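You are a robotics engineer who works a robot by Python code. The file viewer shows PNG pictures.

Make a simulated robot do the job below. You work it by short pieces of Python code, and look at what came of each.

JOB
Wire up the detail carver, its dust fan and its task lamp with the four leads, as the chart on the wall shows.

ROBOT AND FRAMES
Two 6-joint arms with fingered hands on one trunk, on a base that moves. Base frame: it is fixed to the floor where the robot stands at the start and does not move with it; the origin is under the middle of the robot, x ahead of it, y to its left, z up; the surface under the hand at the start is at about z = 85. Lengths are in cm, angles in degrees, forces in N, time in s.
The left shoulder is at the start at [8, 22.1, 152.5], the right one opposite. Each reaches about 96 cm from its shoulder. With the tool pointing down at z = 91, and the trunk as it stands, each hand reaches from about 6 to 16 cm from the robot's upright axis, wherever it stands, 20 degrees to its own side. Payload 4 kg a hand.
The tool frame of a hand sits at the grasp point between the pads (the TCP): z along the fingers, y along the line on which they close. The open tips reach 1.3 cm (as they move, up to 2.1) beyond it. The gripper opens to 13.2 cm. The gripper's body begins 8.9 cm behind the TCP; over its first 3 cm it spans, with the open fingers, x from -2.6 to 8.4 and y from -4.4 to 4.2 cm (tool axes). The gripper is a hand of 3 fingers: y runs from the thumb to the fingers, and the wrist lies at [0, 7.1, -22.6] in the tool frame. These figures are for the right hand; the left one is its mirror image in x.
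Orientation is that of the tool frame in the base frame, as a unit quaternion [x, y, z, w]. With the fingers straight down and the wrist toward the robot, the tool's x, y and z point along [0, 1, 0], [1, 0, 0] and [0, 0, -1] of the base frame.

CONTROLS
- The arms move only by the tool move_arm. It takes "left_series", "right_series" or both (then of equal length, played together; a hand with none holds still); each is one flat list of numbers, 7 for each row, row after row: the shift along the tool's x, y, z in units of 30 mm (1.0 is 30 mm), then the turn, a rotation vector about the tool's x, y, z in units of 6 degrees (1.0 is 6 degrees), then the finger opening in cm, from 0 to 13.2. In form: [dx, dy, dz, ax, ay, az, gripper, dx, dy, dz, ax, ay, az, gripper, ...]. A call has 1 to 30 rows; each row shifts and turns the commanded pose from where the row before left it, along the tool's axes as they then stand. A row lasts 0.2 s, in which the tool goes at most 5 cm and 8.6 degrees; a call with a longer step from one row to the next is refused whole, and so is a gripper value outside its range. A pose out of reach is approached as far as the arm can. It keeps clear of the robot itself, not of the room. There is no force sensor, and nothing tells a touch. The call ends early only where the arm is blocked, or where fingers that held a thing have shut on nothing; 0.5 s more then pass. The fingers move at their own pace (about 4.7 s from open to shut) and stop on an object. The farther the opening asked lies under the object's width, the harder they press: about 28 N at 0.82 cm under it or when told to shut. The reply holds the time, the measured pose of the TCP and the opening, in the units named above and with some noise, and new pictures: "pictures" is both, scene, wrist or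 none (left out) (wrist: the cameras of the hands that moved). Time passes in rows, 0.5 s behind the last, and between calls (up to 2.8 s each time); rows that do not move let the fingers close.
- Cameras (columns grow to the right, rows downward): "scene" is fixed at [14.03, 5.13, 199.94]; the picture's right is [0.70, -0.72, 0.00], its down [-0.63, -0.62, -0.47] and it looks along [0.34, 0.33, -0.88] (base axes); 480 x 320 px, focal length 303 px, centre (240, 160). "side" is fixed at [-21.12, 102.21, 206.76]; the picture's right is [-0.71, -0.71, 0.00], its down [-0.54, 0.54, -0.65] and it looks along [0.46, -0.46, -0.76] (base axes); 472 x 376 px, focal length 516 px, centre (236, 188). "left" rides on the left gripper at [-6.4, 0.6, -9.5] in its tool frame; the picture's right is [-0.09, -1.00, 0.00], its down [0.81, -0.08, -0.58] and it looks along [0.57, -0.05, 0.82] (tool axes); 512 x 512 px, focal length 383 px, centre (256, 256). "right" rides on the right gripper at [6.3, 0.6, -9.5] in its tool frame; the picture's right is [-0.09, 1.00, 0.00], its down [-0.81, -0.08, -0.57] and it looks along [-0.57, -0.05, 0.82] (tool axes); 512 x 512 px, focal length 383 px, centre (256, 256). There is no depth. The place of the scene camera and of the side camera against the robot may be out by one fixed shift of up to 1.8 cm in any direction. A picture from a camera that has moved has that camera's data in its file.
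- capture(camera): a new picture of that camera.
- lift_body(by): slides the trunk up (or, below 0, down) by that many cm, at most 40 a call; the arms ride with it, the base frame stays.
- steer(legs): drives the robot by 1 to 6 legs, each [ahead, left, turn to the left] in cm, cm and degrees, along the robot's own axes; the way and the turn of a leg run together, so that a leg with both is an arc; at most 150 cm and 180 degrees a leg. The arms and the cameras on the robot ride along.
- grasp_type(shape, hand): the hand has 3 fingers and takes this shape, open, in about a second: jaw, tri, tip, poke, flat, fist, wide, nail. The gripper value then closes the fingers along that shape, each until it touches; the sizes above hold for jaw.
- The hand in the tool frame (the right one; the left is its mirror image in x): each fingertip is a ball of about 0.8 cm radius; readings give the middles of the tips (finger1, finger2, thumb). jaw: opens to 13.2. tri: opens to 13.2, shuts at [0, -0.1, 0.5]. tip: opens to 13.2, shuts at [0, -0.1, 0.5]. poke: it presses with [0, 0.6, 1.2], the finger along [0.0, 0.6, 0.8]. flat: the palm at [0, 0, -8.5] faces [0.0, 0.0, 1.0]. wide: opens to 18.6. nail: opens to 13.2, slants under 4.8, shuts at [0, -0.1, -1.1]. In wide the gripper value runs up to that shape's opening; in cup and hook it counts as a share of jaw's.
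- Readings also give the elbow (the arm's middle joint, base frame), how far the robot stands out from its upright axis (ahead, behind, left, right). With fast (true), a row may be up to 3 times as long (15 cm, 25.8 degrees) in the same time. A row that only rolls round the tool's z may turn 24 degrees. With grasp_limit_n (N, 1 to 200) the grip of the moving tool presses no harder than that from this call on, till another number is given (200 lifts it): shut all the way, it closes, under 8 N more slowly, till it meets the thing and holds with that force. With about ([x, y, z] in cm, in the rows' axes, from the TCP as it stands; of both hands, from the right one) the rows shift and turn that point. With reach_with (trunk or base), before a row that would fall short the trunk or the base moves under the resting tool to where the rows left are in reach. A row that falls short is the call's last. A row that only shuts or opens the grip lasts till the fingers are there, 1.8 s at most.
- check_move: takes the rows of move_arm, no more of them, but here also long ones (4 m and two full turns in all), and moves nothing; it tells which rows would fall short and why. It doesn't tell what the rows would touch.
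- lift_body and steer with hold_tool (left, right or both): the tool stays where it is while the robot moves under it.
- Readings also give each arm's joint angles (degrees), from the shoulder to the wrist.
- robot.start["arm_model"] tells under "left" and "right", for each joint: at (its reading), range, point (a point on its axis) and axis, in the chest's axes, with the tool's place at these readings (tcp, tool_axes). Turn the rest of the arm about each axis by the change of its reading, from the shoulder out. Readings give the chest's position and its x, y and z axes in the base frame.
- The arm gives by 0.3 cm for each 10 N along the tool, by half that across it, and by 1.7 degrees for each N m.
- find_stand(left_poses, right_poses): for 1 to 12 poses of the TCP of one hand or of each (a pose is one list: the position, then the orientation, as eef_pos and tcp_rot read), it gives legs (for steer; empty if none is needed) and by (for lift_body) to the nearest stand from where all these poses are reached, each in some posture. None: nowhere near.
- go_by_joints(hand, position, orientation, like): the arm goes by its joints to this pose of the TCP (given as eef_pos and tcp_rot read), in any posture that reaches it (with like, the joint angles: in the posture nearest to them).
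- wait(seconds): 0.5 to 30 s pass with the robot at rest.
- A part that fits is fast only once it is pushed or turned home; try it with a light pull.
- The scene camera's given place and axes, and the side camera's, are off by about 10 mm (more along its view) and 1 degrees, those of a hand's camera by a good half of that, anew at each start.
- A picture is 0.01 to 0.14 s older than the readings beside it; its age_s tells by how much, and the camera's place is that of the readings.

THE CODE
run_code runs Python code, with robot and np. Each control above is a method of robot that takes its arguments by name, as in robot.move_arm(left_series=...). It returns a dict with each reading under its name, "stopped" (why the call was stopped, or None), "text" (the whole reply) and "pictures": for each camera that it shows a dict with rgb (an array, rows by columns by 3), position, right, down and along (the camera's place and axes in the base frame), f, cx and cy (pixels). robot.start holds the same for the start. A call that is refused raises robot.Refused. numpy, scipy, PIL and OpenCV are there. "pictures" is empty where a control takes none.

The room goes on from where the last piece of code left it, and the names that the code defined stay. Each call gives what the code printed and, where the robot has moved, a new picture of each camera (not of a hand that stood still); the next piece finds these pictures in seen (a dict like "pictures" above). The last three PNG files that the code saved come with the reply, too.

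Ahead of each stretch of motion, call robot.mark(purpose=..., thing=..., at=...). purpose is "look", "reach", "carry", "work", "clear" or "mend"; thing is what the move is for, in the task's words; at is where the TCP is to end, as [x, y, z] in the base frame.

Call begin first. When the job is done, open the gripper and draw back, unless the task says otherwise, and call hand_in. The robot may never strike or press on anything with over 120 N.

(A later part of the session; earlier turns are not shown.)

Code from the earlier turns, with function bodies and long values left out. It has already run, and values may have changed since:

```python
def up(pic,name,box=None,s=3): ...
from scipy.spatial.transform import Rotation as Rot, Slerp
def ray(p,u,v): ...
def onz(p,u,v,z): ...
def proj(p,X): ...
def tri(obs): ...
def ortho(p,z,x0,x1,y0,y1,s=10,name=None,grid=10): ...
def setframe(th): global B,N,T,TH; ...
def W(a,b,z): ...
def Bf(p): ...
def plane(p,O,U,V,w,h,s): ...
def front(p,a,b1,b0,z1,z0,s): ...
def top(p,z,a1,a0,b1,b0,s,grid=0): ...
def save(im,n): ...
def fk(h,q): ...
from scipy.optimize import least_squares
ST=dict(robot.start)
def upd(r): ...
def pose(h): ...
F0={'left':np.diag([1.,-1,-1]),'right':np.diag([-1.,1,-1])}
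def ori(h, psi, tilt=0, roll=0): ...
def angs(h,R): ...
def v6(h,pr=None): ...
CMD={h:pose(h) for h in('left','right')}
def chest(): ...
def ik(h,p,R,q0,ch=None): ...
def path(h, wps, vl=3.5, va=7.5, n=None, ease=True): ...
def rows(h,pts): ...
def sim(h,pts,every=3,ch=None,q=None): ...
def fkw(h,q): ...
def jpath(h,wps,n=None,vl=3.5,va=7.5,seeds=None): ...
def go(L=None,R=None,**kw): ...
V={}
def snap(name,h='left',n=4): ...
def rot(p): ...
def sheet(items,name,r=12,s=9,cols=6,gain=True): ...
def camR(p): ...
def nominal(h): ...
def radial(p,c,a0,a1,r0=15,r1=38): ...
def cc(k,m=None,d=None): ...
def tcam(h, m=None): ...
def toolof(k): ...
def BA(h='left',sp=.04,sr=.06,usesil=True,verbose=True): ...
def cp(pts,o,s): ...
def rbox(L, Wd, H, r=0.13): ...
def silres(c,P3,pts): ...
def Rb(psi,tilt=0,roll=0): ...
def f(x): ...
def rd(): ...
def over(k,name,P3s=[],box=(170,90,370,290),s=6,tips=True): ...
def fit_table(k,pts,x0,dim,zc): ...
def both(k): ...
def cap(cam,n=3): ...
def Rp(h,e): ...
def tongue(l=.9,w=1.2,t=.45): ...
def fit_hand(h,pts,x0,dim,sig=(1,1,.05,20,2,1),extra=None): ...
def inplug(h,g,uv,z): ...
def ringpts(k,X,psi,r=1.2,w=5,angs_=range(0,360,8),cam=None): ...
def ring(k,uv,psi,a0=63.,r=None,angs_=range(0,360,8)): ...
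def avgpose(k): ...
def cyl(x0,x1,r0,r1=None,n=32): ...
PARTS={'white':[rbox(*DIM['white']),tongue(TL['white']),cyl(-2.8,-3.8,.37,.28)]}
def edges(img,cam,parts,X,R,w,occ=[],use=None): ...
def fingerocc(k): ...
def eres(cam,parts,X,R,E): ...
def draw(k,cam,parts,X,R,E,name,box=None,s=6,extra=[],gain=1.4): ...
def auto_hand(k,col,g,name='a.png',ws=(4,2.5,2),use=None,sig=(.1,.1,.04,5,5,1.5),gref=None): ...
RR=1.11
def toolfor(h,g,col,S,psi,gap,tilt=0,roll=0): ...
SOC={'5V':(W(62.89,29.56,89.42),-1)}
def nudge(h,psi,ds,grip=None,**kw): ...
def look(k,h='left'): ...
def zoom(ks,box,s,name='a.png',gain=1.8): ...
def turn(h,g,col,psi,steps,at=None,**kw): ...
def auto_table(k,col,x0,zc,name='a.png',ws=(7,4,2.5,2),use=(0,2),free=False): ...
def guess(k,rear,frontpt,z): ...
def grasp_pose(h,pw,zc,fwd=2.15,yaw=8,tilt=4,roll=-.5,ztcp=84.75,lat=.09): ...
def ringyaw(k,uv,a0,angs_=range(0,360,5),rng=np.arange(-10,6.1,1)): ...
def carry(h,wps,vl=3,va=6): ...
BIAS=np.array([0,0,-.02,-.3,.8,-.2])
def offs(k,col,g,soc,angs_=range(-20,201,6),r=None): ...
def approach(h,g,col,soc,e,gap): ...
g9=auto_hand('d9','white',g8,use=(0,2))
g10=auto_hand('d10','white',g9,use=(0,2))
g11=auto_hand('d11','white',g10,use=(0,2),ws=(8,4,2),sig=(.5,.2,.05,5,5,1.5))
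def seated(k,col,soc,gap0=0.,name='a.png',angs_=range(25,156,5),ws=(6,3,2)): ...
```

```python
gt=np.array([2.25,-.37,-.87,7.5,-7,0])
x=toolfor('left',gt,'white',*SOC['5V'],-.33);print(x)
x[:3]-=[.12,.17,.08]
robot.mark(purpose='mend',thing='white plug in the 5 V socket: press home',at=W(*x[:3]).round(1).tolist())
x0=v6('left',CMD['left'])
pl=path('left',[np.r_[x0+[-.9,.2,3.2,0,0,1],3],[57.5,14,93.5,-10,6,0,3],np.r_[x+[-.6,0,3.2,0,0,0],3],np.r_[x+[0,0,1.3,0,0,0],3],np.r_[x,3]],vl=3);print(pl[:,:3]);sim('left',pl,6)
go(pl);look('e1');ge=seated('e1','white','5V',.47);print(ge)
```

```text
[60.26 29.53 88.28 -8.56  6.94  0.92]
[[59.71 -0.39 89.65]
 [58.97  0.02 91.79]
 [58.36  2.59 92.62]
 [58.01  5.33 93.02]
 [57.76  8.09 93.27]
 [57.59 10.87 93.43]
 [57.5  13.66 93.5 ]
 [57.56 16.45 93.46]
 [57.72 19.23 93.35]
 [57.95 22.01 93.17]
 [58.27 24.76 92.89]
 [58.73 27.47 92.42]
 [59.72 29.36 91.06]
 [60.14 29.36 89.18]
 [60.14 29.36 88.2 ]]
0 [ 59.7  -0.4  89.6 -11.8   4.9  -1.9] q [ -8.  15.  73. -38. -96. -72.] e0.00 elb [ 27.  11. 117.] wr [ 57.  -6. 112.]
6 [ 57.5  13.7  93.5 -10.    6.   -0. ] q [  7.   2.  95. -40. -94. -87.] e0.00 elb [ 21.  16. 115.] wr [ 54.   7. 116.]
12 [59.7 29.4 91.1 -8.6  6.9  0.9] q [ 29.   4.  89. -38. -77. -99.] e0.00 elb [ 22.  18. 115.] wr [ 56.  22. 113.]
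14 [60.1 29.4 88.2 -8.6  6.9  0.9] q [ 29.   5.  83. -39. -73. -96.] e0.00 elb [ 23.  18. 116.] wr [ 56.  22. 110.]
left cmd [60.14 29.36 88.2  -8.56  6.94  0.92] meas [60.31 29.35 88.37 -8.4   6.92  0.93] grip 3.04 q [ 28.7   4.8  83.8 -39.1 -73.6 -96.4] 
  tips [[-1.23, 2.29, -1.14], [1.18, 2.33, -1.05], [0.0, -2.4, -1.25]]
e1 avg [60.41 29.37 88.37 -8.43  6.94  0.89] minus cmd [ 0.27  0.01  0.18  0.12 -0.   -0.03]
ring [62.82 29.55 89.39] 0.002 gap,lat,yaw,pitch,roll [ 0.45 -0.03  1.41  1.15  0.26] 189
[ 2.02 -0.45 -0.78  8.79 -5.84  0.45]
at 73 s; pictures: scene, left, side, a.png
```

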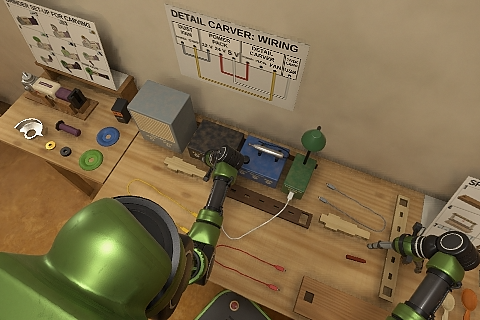

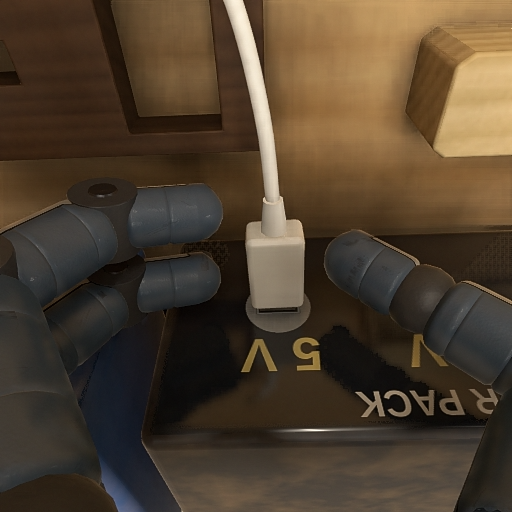

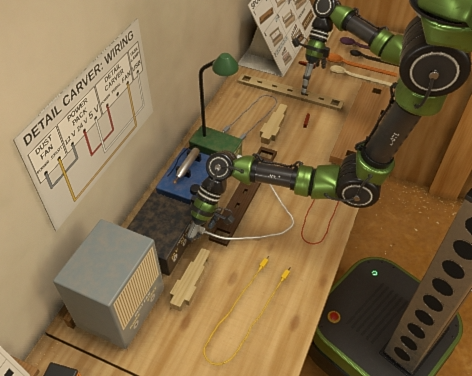

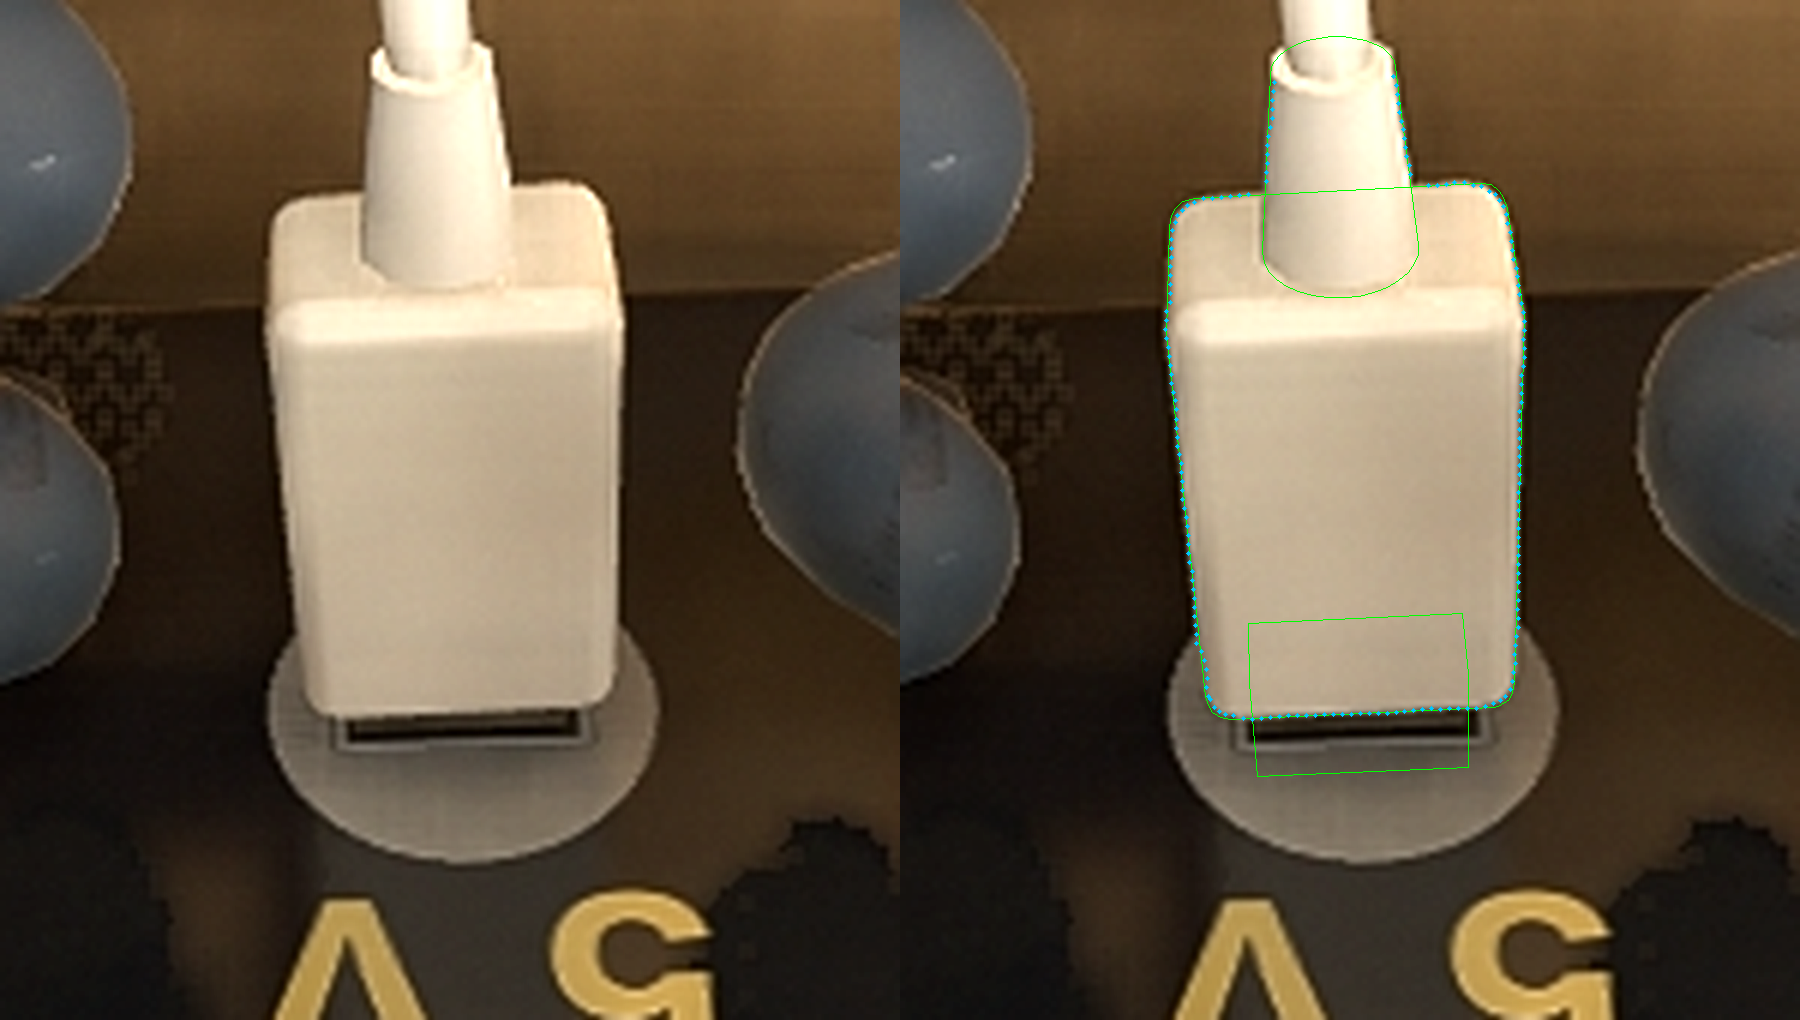

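```python
nudge('left',-1,[(-.16,.07,-.22)]);nudge('left',-1,[(0,0,0)]*2,grip=0,grasp_limit_n=18)
nudge('left',-1,[(.25,0,0),(.5,0,.01),(.75,0,.02),(1.0,0,.03),(1.25,0,.04)]);look('e2')
g2=auto_hand('e2','white',[2.1,-.38,-.95,8,-6.5,0],use=(0,2),ws=(8,4,2),sig=(.5,.2,.1,5,5,1.5));e=offs('e2','white',g2+BIAS,'5V',range(30,151,5))
```

```text
left cmd [59.98 29.44 87.98 -8.56  6.94  0.92] meas [60.18 29.42 88.25 -8.39  6.9   0.7 ] grip 3.04 q [ 28.7   4.6  83.6 -39.2 -73.3 -96.3] 
  tips [[-1.23, 2.29, -1.14], [1.18, 2.33, -1.05], [0.0, -2.4, -1.25]]
left cmd [59.98 29.44 87.98 -8.56  6.94  0.92] meas [60.17 29.44 88.24 -8.39  6.78  0.71] grip 1.16 q [ 28.8   4.6  83.6 -39.1 -73.4 -96.3] 
  tips [[-1.18, 1.0, -1.23], [1.17, 1.22, -1.1], [0.05, -1.53, -1.29]]
left cmd [61.23 29.41 88.02 -8.56  6.94  0.92] meas [60.56 29.58 88.07 -8.28  6.67  0.72] grip 1.2 q [ 28.8   6.   81.7 -39.2 -73.1 -96.1] 
  tips [[-1.19, 0.88, -1.16], [1.25, 1.27, -1.08], [-0.02, -1.46, -1.37]]
e2 avg [60.57 29.61 88.02 -8.26  6.71  0.69] minus cmd [-0.66  0.2   0.    0.3  -0.23 -0.23]
inhand [ 2.06 -0.31 -1.02  5.51 -5.96  1.03] tip [ 2.85 -0.39 -0.93] n 86 med 0.13
ring [62.84 29.61 89.25] 0.003 25 tip-socket by size [ 0.48 -0.01  0.07] by map [ 0.54 -0.01  0.02] ang [-2.    1.59  0.9 ] chest [0.0001, -0.0003, 1.0]
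at 77 s; pictures: scene, left, side, a.png
```

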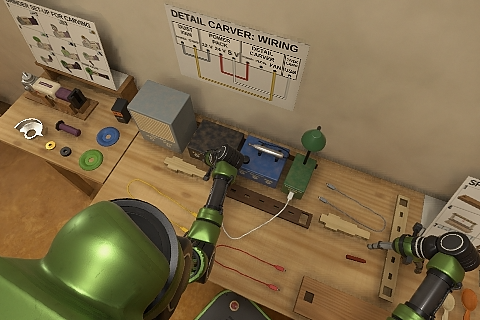

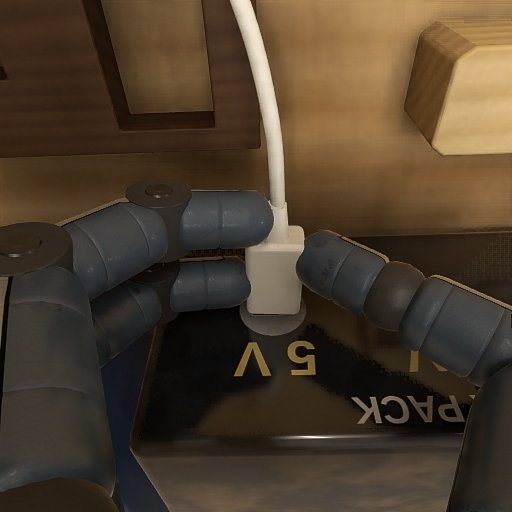

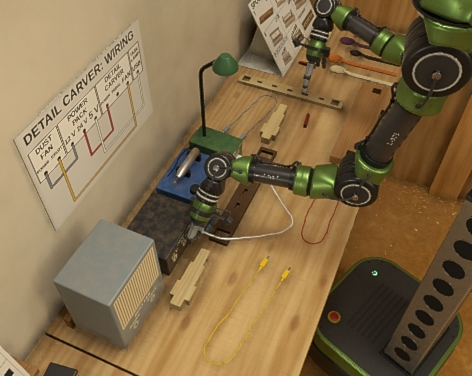

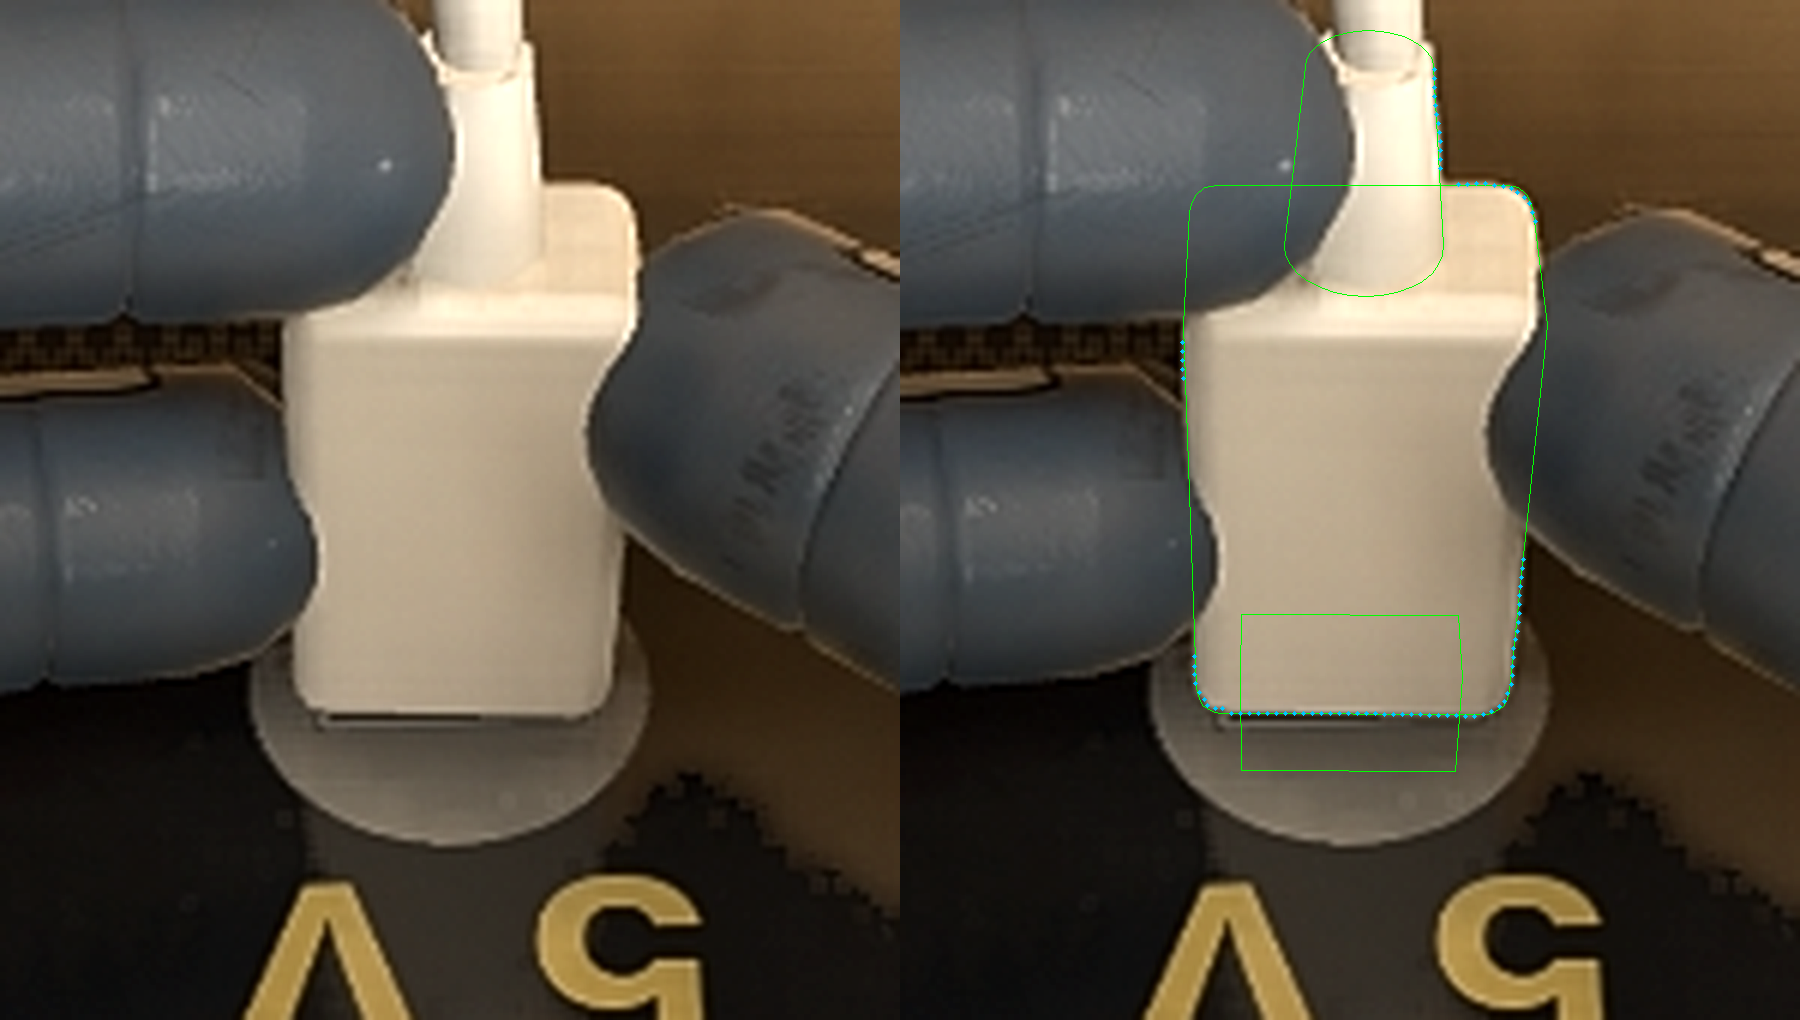

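```python
nudge('left',-1,[(.1,-.08,.06),(.3,-.13,.1),(.52,-.15,.13)]);look('e3')
g3=auto_hand('e3','white',g2,use=(0,2));e=offs('e3','white',g3+BIAS,'5V',range(30,151,5))
```

```text
left cmd [61.75 29.25 88.15 -8.56  6.94  0.92] meas [60.92 29.45 88.12 -8.4   6.55  0.74] grip 1.2 q [ 28.5   6.5  81.1 -39.4 -73.4 -95.9] 
  tips [[-1.15, 0.96, -1.21], [1.2, 1.13, -1.14], [-0.02, -1.46, -1.37]]
e3 avg [60.91 29.48 88.2  -8.4   6.53  0.81] minus cmd [-0.85  0.23  0.05  0.16 -0.41 -0.1 ]
inhand [ 2.   -0.38 -0.97  7.31 -7.34  2.04] tip [ 2.78 -0.48 -0.87] n 81 med 0.11
ring [62.89 29.59 89.34] 0.003 25 tip-socket by size [ 0.72 -0.03  0.07] by map [ 0.76 -0.03  0.04] ang [-0.34  0.04  1.85] chest [-0.0006, -0.0003, 1.0]
at 78 s; pictures: scene, left, side, a.png
```

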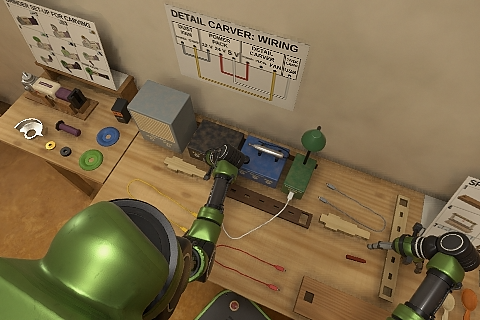

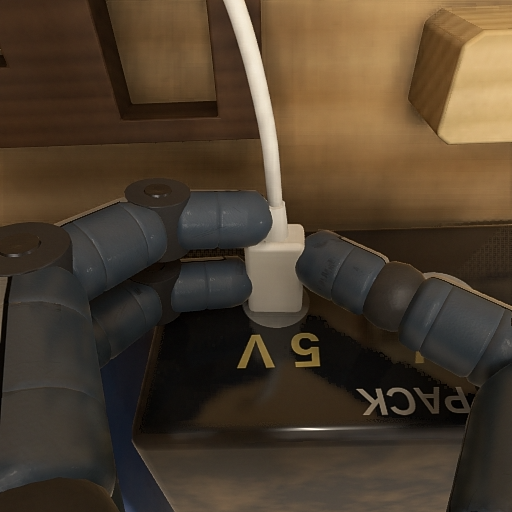

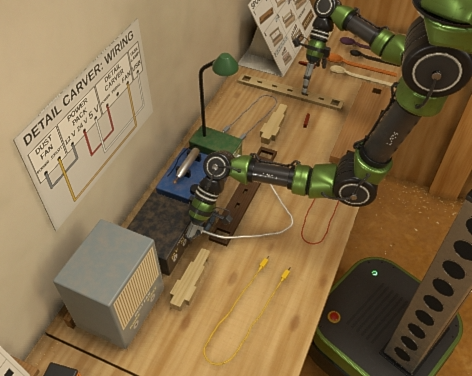

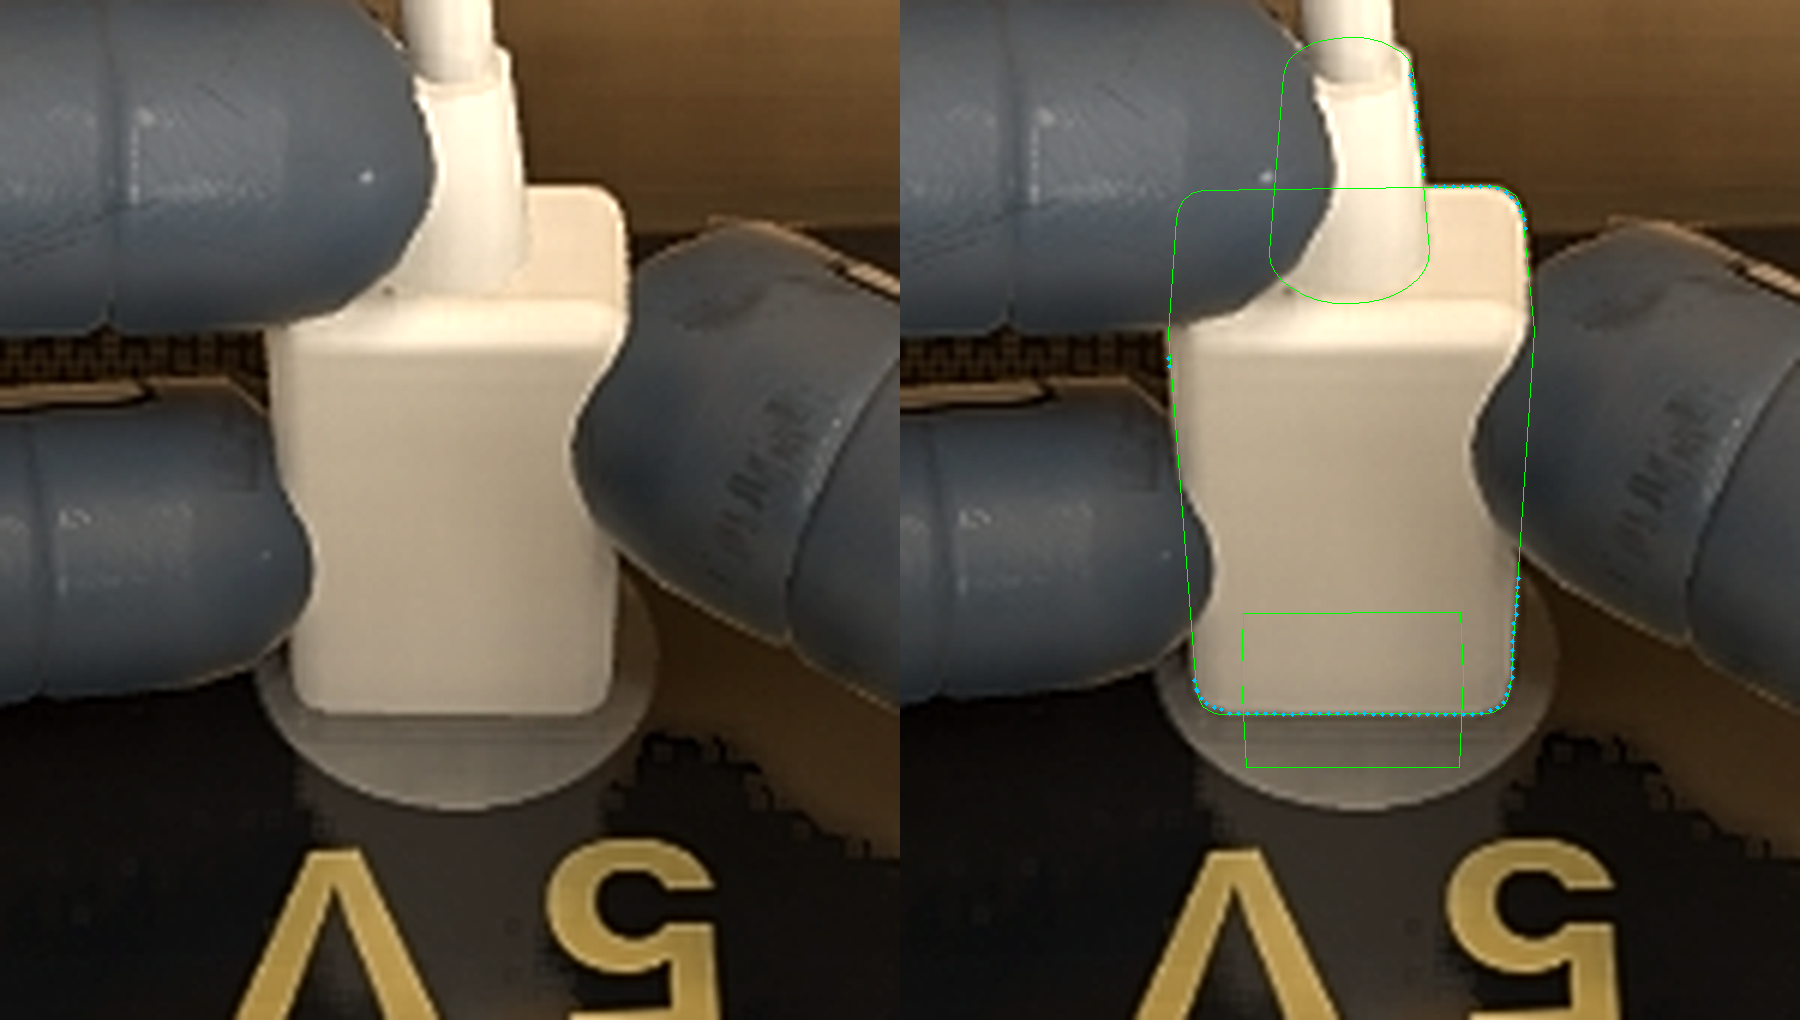

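```python
nudge('left',-1,[(.12,-.02,.0),(.25,-.05,.0)]);look('e4')
g4=auto_hand('e4','white',g3,use=(0,2));e=offs('e4','white',g4+BIAS,'5V',range(30,151,5))
```

```text
left cmd [62.   29.2  88.15 -8.56  6.94  0.92] meas [60.97 29.44 88.13 -8.41  6.56  0.85] grip 1.21 q [ 28.4   6.6  80.9 -39.5 -73.4 -95.9] 
  tips [[-1.15, 0.96, -1.21], [1.2, 1.13, -1.14], [-0.02, -1.46, -1.37]]
e4 avg [60.95 29.47 88.21 -8.43  6.53  0.89] minus cmd [-1.05  0.27  0.06  0.13 -0.41 -0.03]
inhand [ 1.94 -0.39 -0.98  7.63 -6.8   2.82] tip [ 2.73 -0.49 -0.89] n 80 med 0.19
ring [62.85 29.59 89.35] 0.003 25 tip-socket by size [ 0.75 -0.02  0.09] by map [ 0.77 -0.02  0.08] ang [-0.04  0.59  2.67] chest [-0.0009, -0.0004, 1.0]
at 78 s; pictures: scene, side, a.png
```

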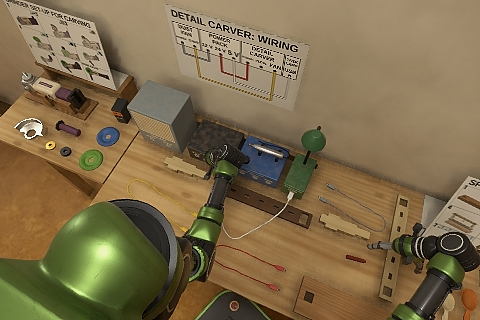

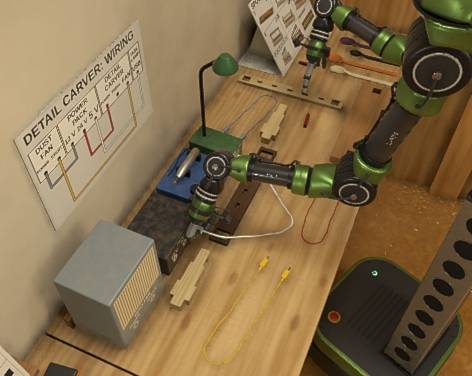

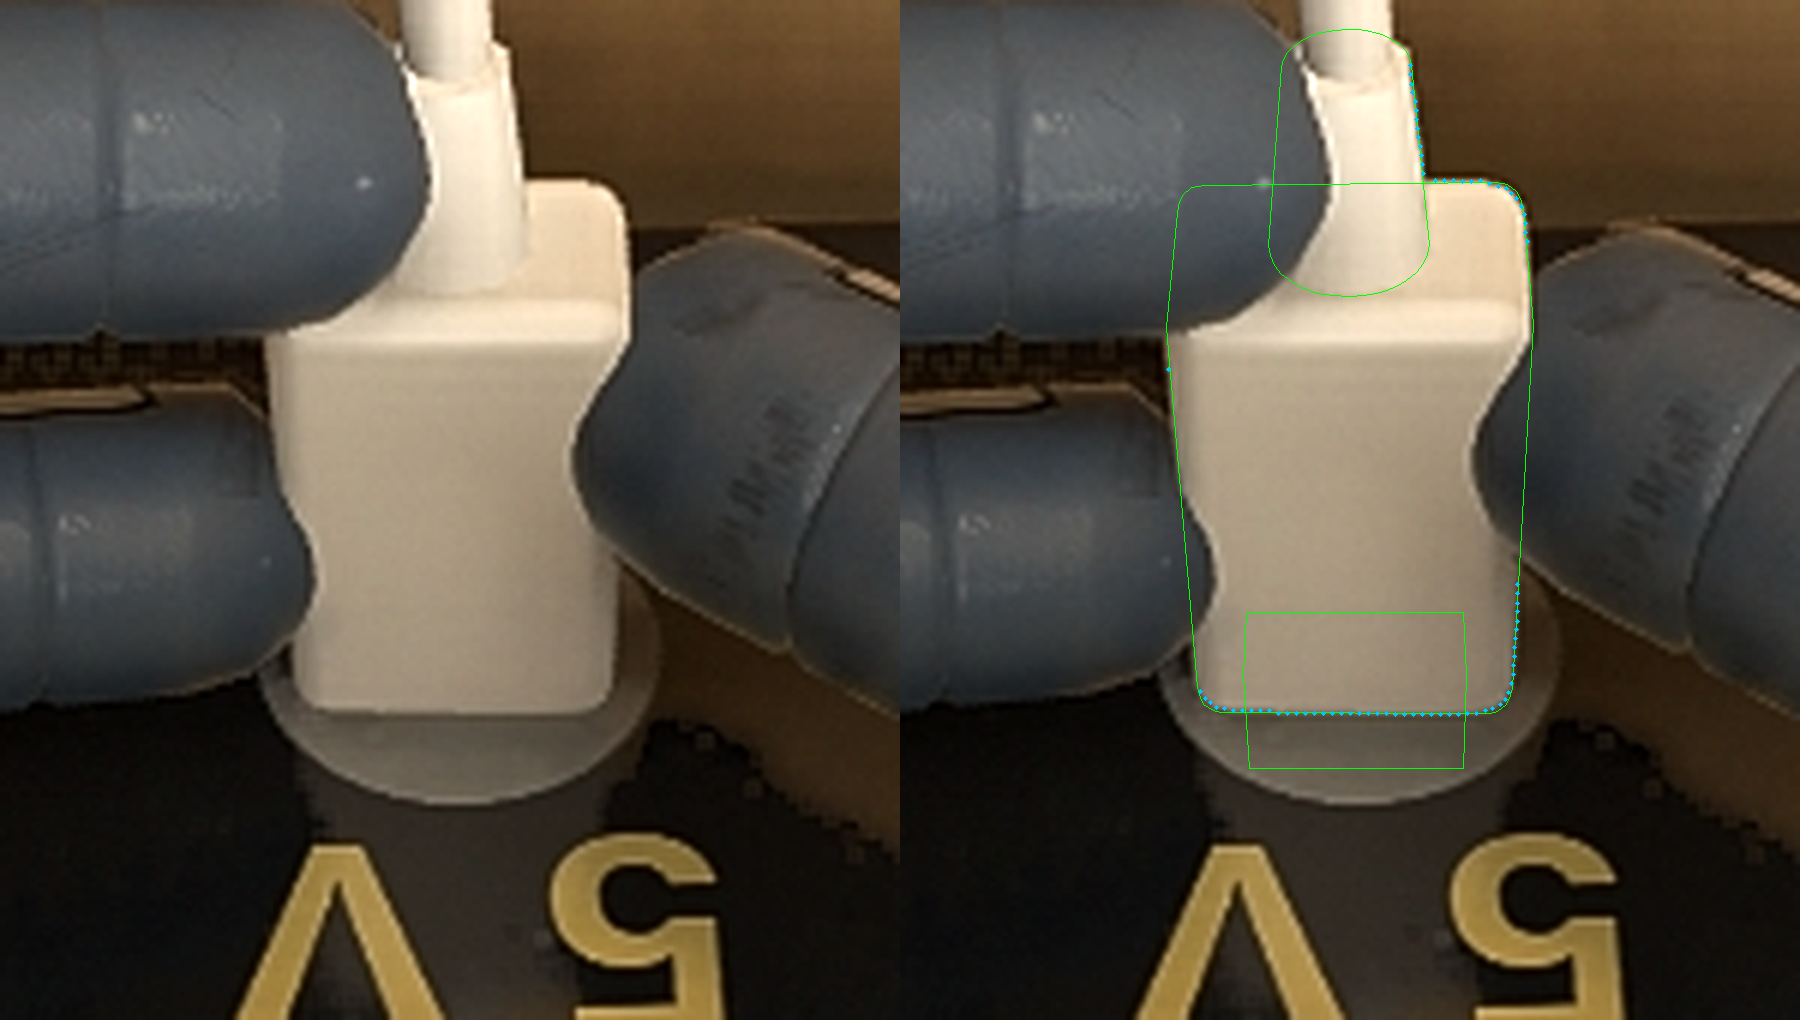

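```python
def finish(h,psi,un,opening=3.0):
    un=np.array(un,float)
    nudge(h,psi,[un*.4,un*.75,un])
    nudge(h,psi,[(-.05,0,0),(-.16,0,0),(-.27,0,0)],grasp_limit_n=3);print('pull chest',ST['chest axes'][2])
    nudge(h,psi,[(.2,0,0),(.2,0,0)],grip=opening,grasp_limit_n=6);print('free chest',ST['chest axes'][2])
finish('left',-1,(-1.2,.2,-.08));look('e5');print(seated('e5','white','5V',0))
zoom(['d12','e5'],(225,270,325,340),9,'b.png')
```

```text
left cmd [60.8  29.42 88.07 -8.56  6.94  0.92] meas [60.93 29.52 88.29 -8.65  6.91  0.94] grip 1.19 q [ 28.7   5.6  82.5 -39.2 -73.2 -96.3] 
  tips [[-1.15, 0.96, -1.21], [1.2, 1.13, -1.14], [-0.02, -1.46, -1.37]]
left cmd [60.53 29.43 88.07 -8.56  6.94  0.92] meas [60.82 29.44 88.33 -8.77  7.04  1.05] grip 1.14 q [ 28.6   5.3  83.  -39.3 -73.2 -96.4] 
  tips [[-1.19, 1.07, -1.07], [1.26, 1.27, -0.92], [0.01, -1.56, -1.16]]
pull chest [0.0029, 0.0004, 1.0]
left cmd [60.73 29.42 88.07 -8.56  6.94  0.92] meas [61.03 29.42 88.27 -8.77  6.93  1.06] grip 2.96 q [ 28.6   5.6  82.5 -39.3 -73.  -96.3] 
  tips [[-1.21, 2.23, -1.12], [1.2, 2.34, -1.06], [0.01, -2.37, -1.21]]
free chest [0.0026, 0.0005, 1.0]
e5 avg [60.99 29.47 88.25 -8.77  6.94  0.97] minus cmd [ 0.26  0.05  0.18 -0.22 -0.    0.05]
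ring [62.93 29.49 89.41] 0.002 gap,lat,yaw,pitch,roll [ 0.01 -0.01  0.1  -0.96  2.05] 188
[ 2.03 -0.33 -0.92  7.81 -7.97  2.04]
at 81 s; pictures: scene, left, side, a.png, b.png
```

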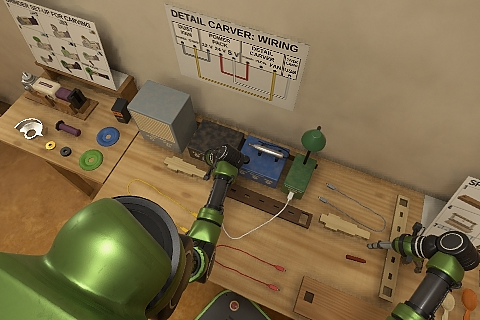

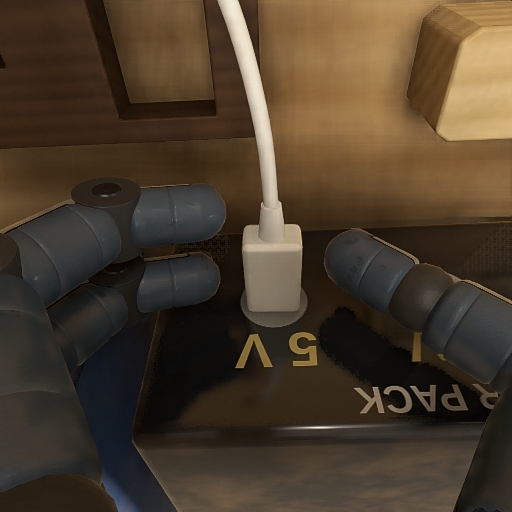

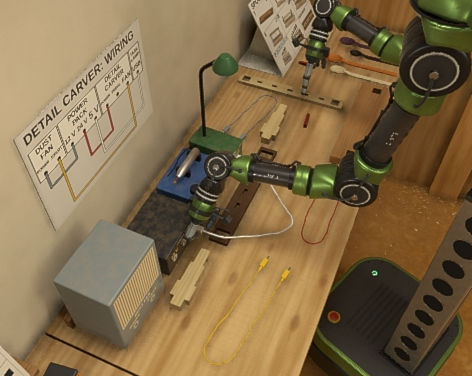

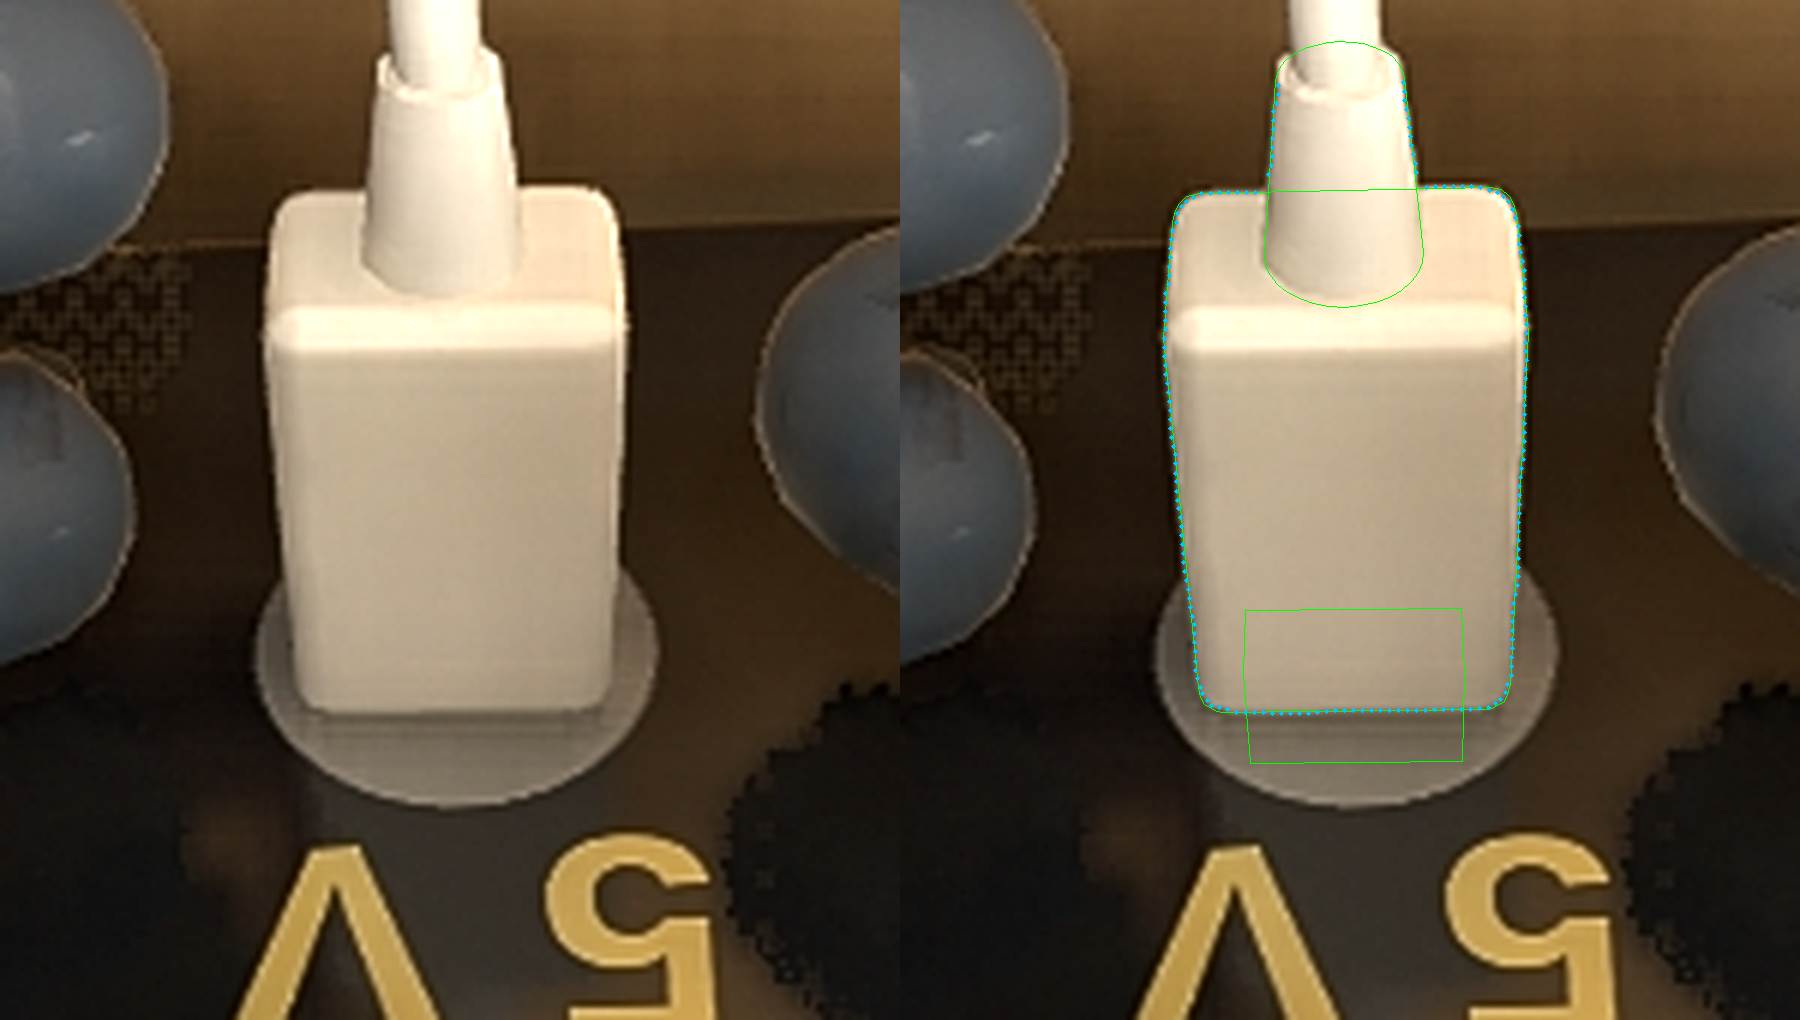

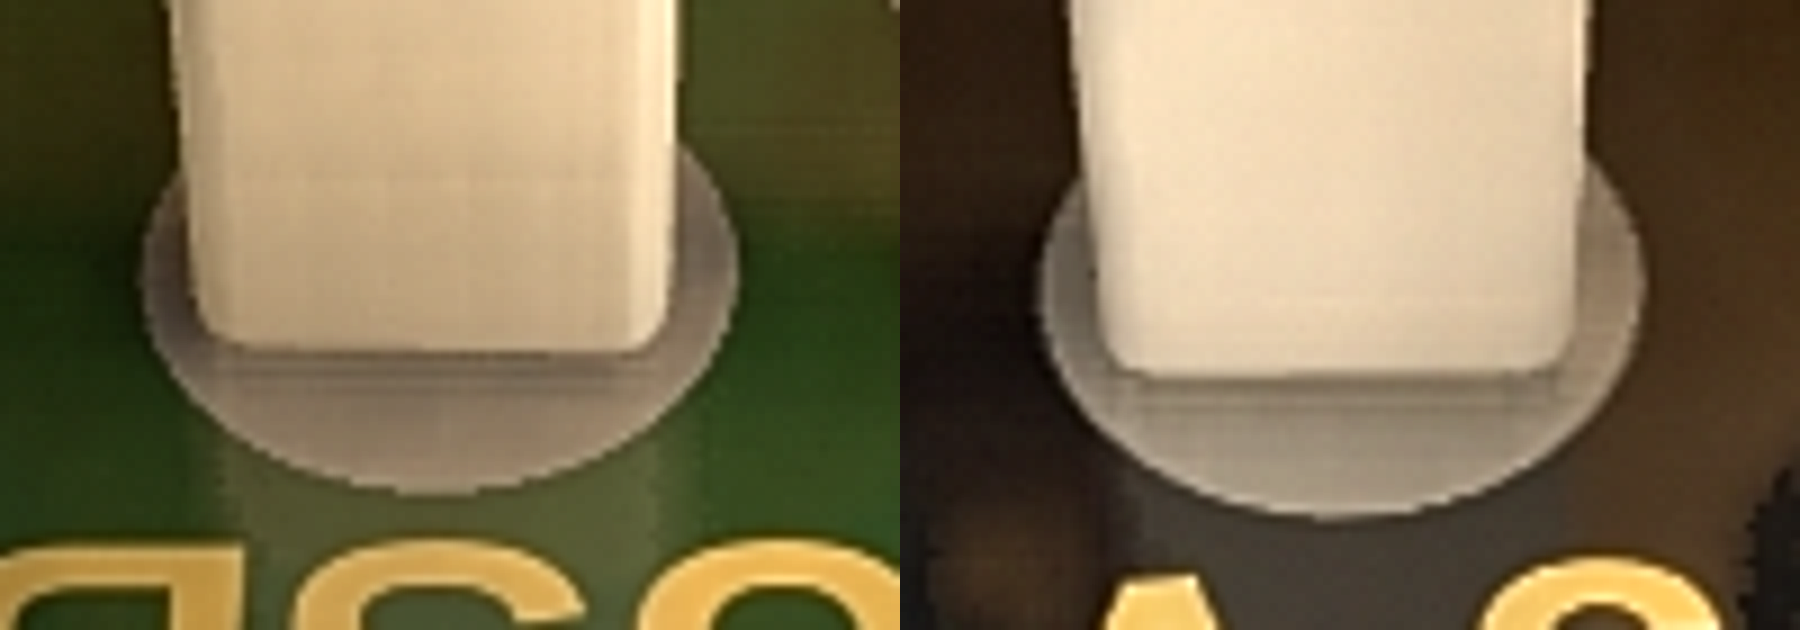

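```python
print(Bf(onz(cc('d1'),12,55,85.85)),Bf(onz(cc('d1'),20,85,85.85)))
robot.mark(purpose='reach',thing='red lead, first plug',at=W(35,-4.5,84.8).round(1).tolist())
pl=path('left',[[59.6,29.2,91.8,-10,6,0,3],[49,17,95,-42,5,0,3],[37,1.5,91.5,-86,5,0,2.8]]);sim('left',pl,5)
go(pl);look('f0')
```

```text
[35.03 -6.55 85.85] [35.01 -7.35 85.85]
0 [60.4 29.4 89.7 -8.8  6.5  0.5] q [ 29.   6.  85. -38. -75. -98.] e0.00 elb [ 23.  18. 116.] wr [ 57.  23. 112.]
5 [ 50.8  19.3  94.9 -36.    5.    0. ] q [  16.  -13.  113.  -32.  -76. -118.] e0.00 elb [ 11.  18. 115.] wr [ 45.  15. 117.]
10 [ 40.7   6.5  93.5 -71.4   5.    0. ] q [ -11.  -26.  120.  -30.  -66. -122.] e0.00 elb [  4.  24. 117.] wr [ 33.   6. 116.]
13 [ 37.    1.5  91.5 -86.    5.    0. ] q [ -23.  -27.  118.  -30.  -62. -122.] e0.00 elb [  6.  27. 117.] wr [ 30.   3. 114.]
left cmd [ 37.    1.5  91.5 -86.    5.    0. ] meas [ 37.06   1.4   91.49 -86.03   4.74   0.  ] grip 2.87 q [ -24.7  -27.4  118.   -30.7  -63.3 -120.6] 
  tips [[-1.22, 2.25, -1.14], [1.21, 2.17, -1.09], [-0.04, -2.25, -1.18]]
f0 avg [ 37.06   1.42  91.52 -85.98   4.72  -0.01] minus cmd [ 0.06 -0.08  0.02  0.02 -0.28 -0.01]
at 85 s; pictures: scene, left, side
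```

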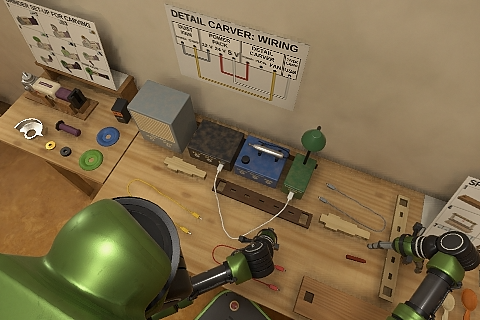

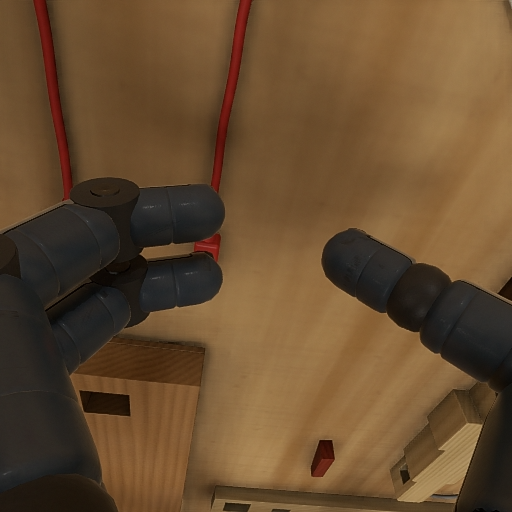

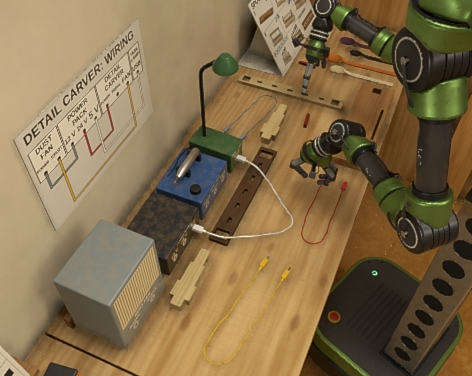

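```python
go(path('left',[[34.9,-3.6,87.4,-96,6,0,2.8]],vl=3));look('f1')
up(V['f1'],'a.png',(190,150,340,320),7);up(V['d1'],'b.png',(0,0,80,100),8)
```

```text
left cmd [ 34.9  -3.6  87.4 -96.    6.    0. ] meas [ 34.97  -3.38  87.38 -96.16   5.82   0.11] grip 2.87 q [ -33.8  -24.5  109.2  -31.7  -56.8 -117.4] 
  tips [[-1.22, 2.25, -1.14], [1.21, 2.17, -1.09], [-0.04, -2.25, -1.18]]
f1 avg [ 34.98  -3.35  87.4  -96.1    5.88   0.13] minus cmd [ 0.08  0.25 -0.   -0.1  -0.12  0.13]
at 86 s; pictures: scene, left, side, a.png, b.png
```

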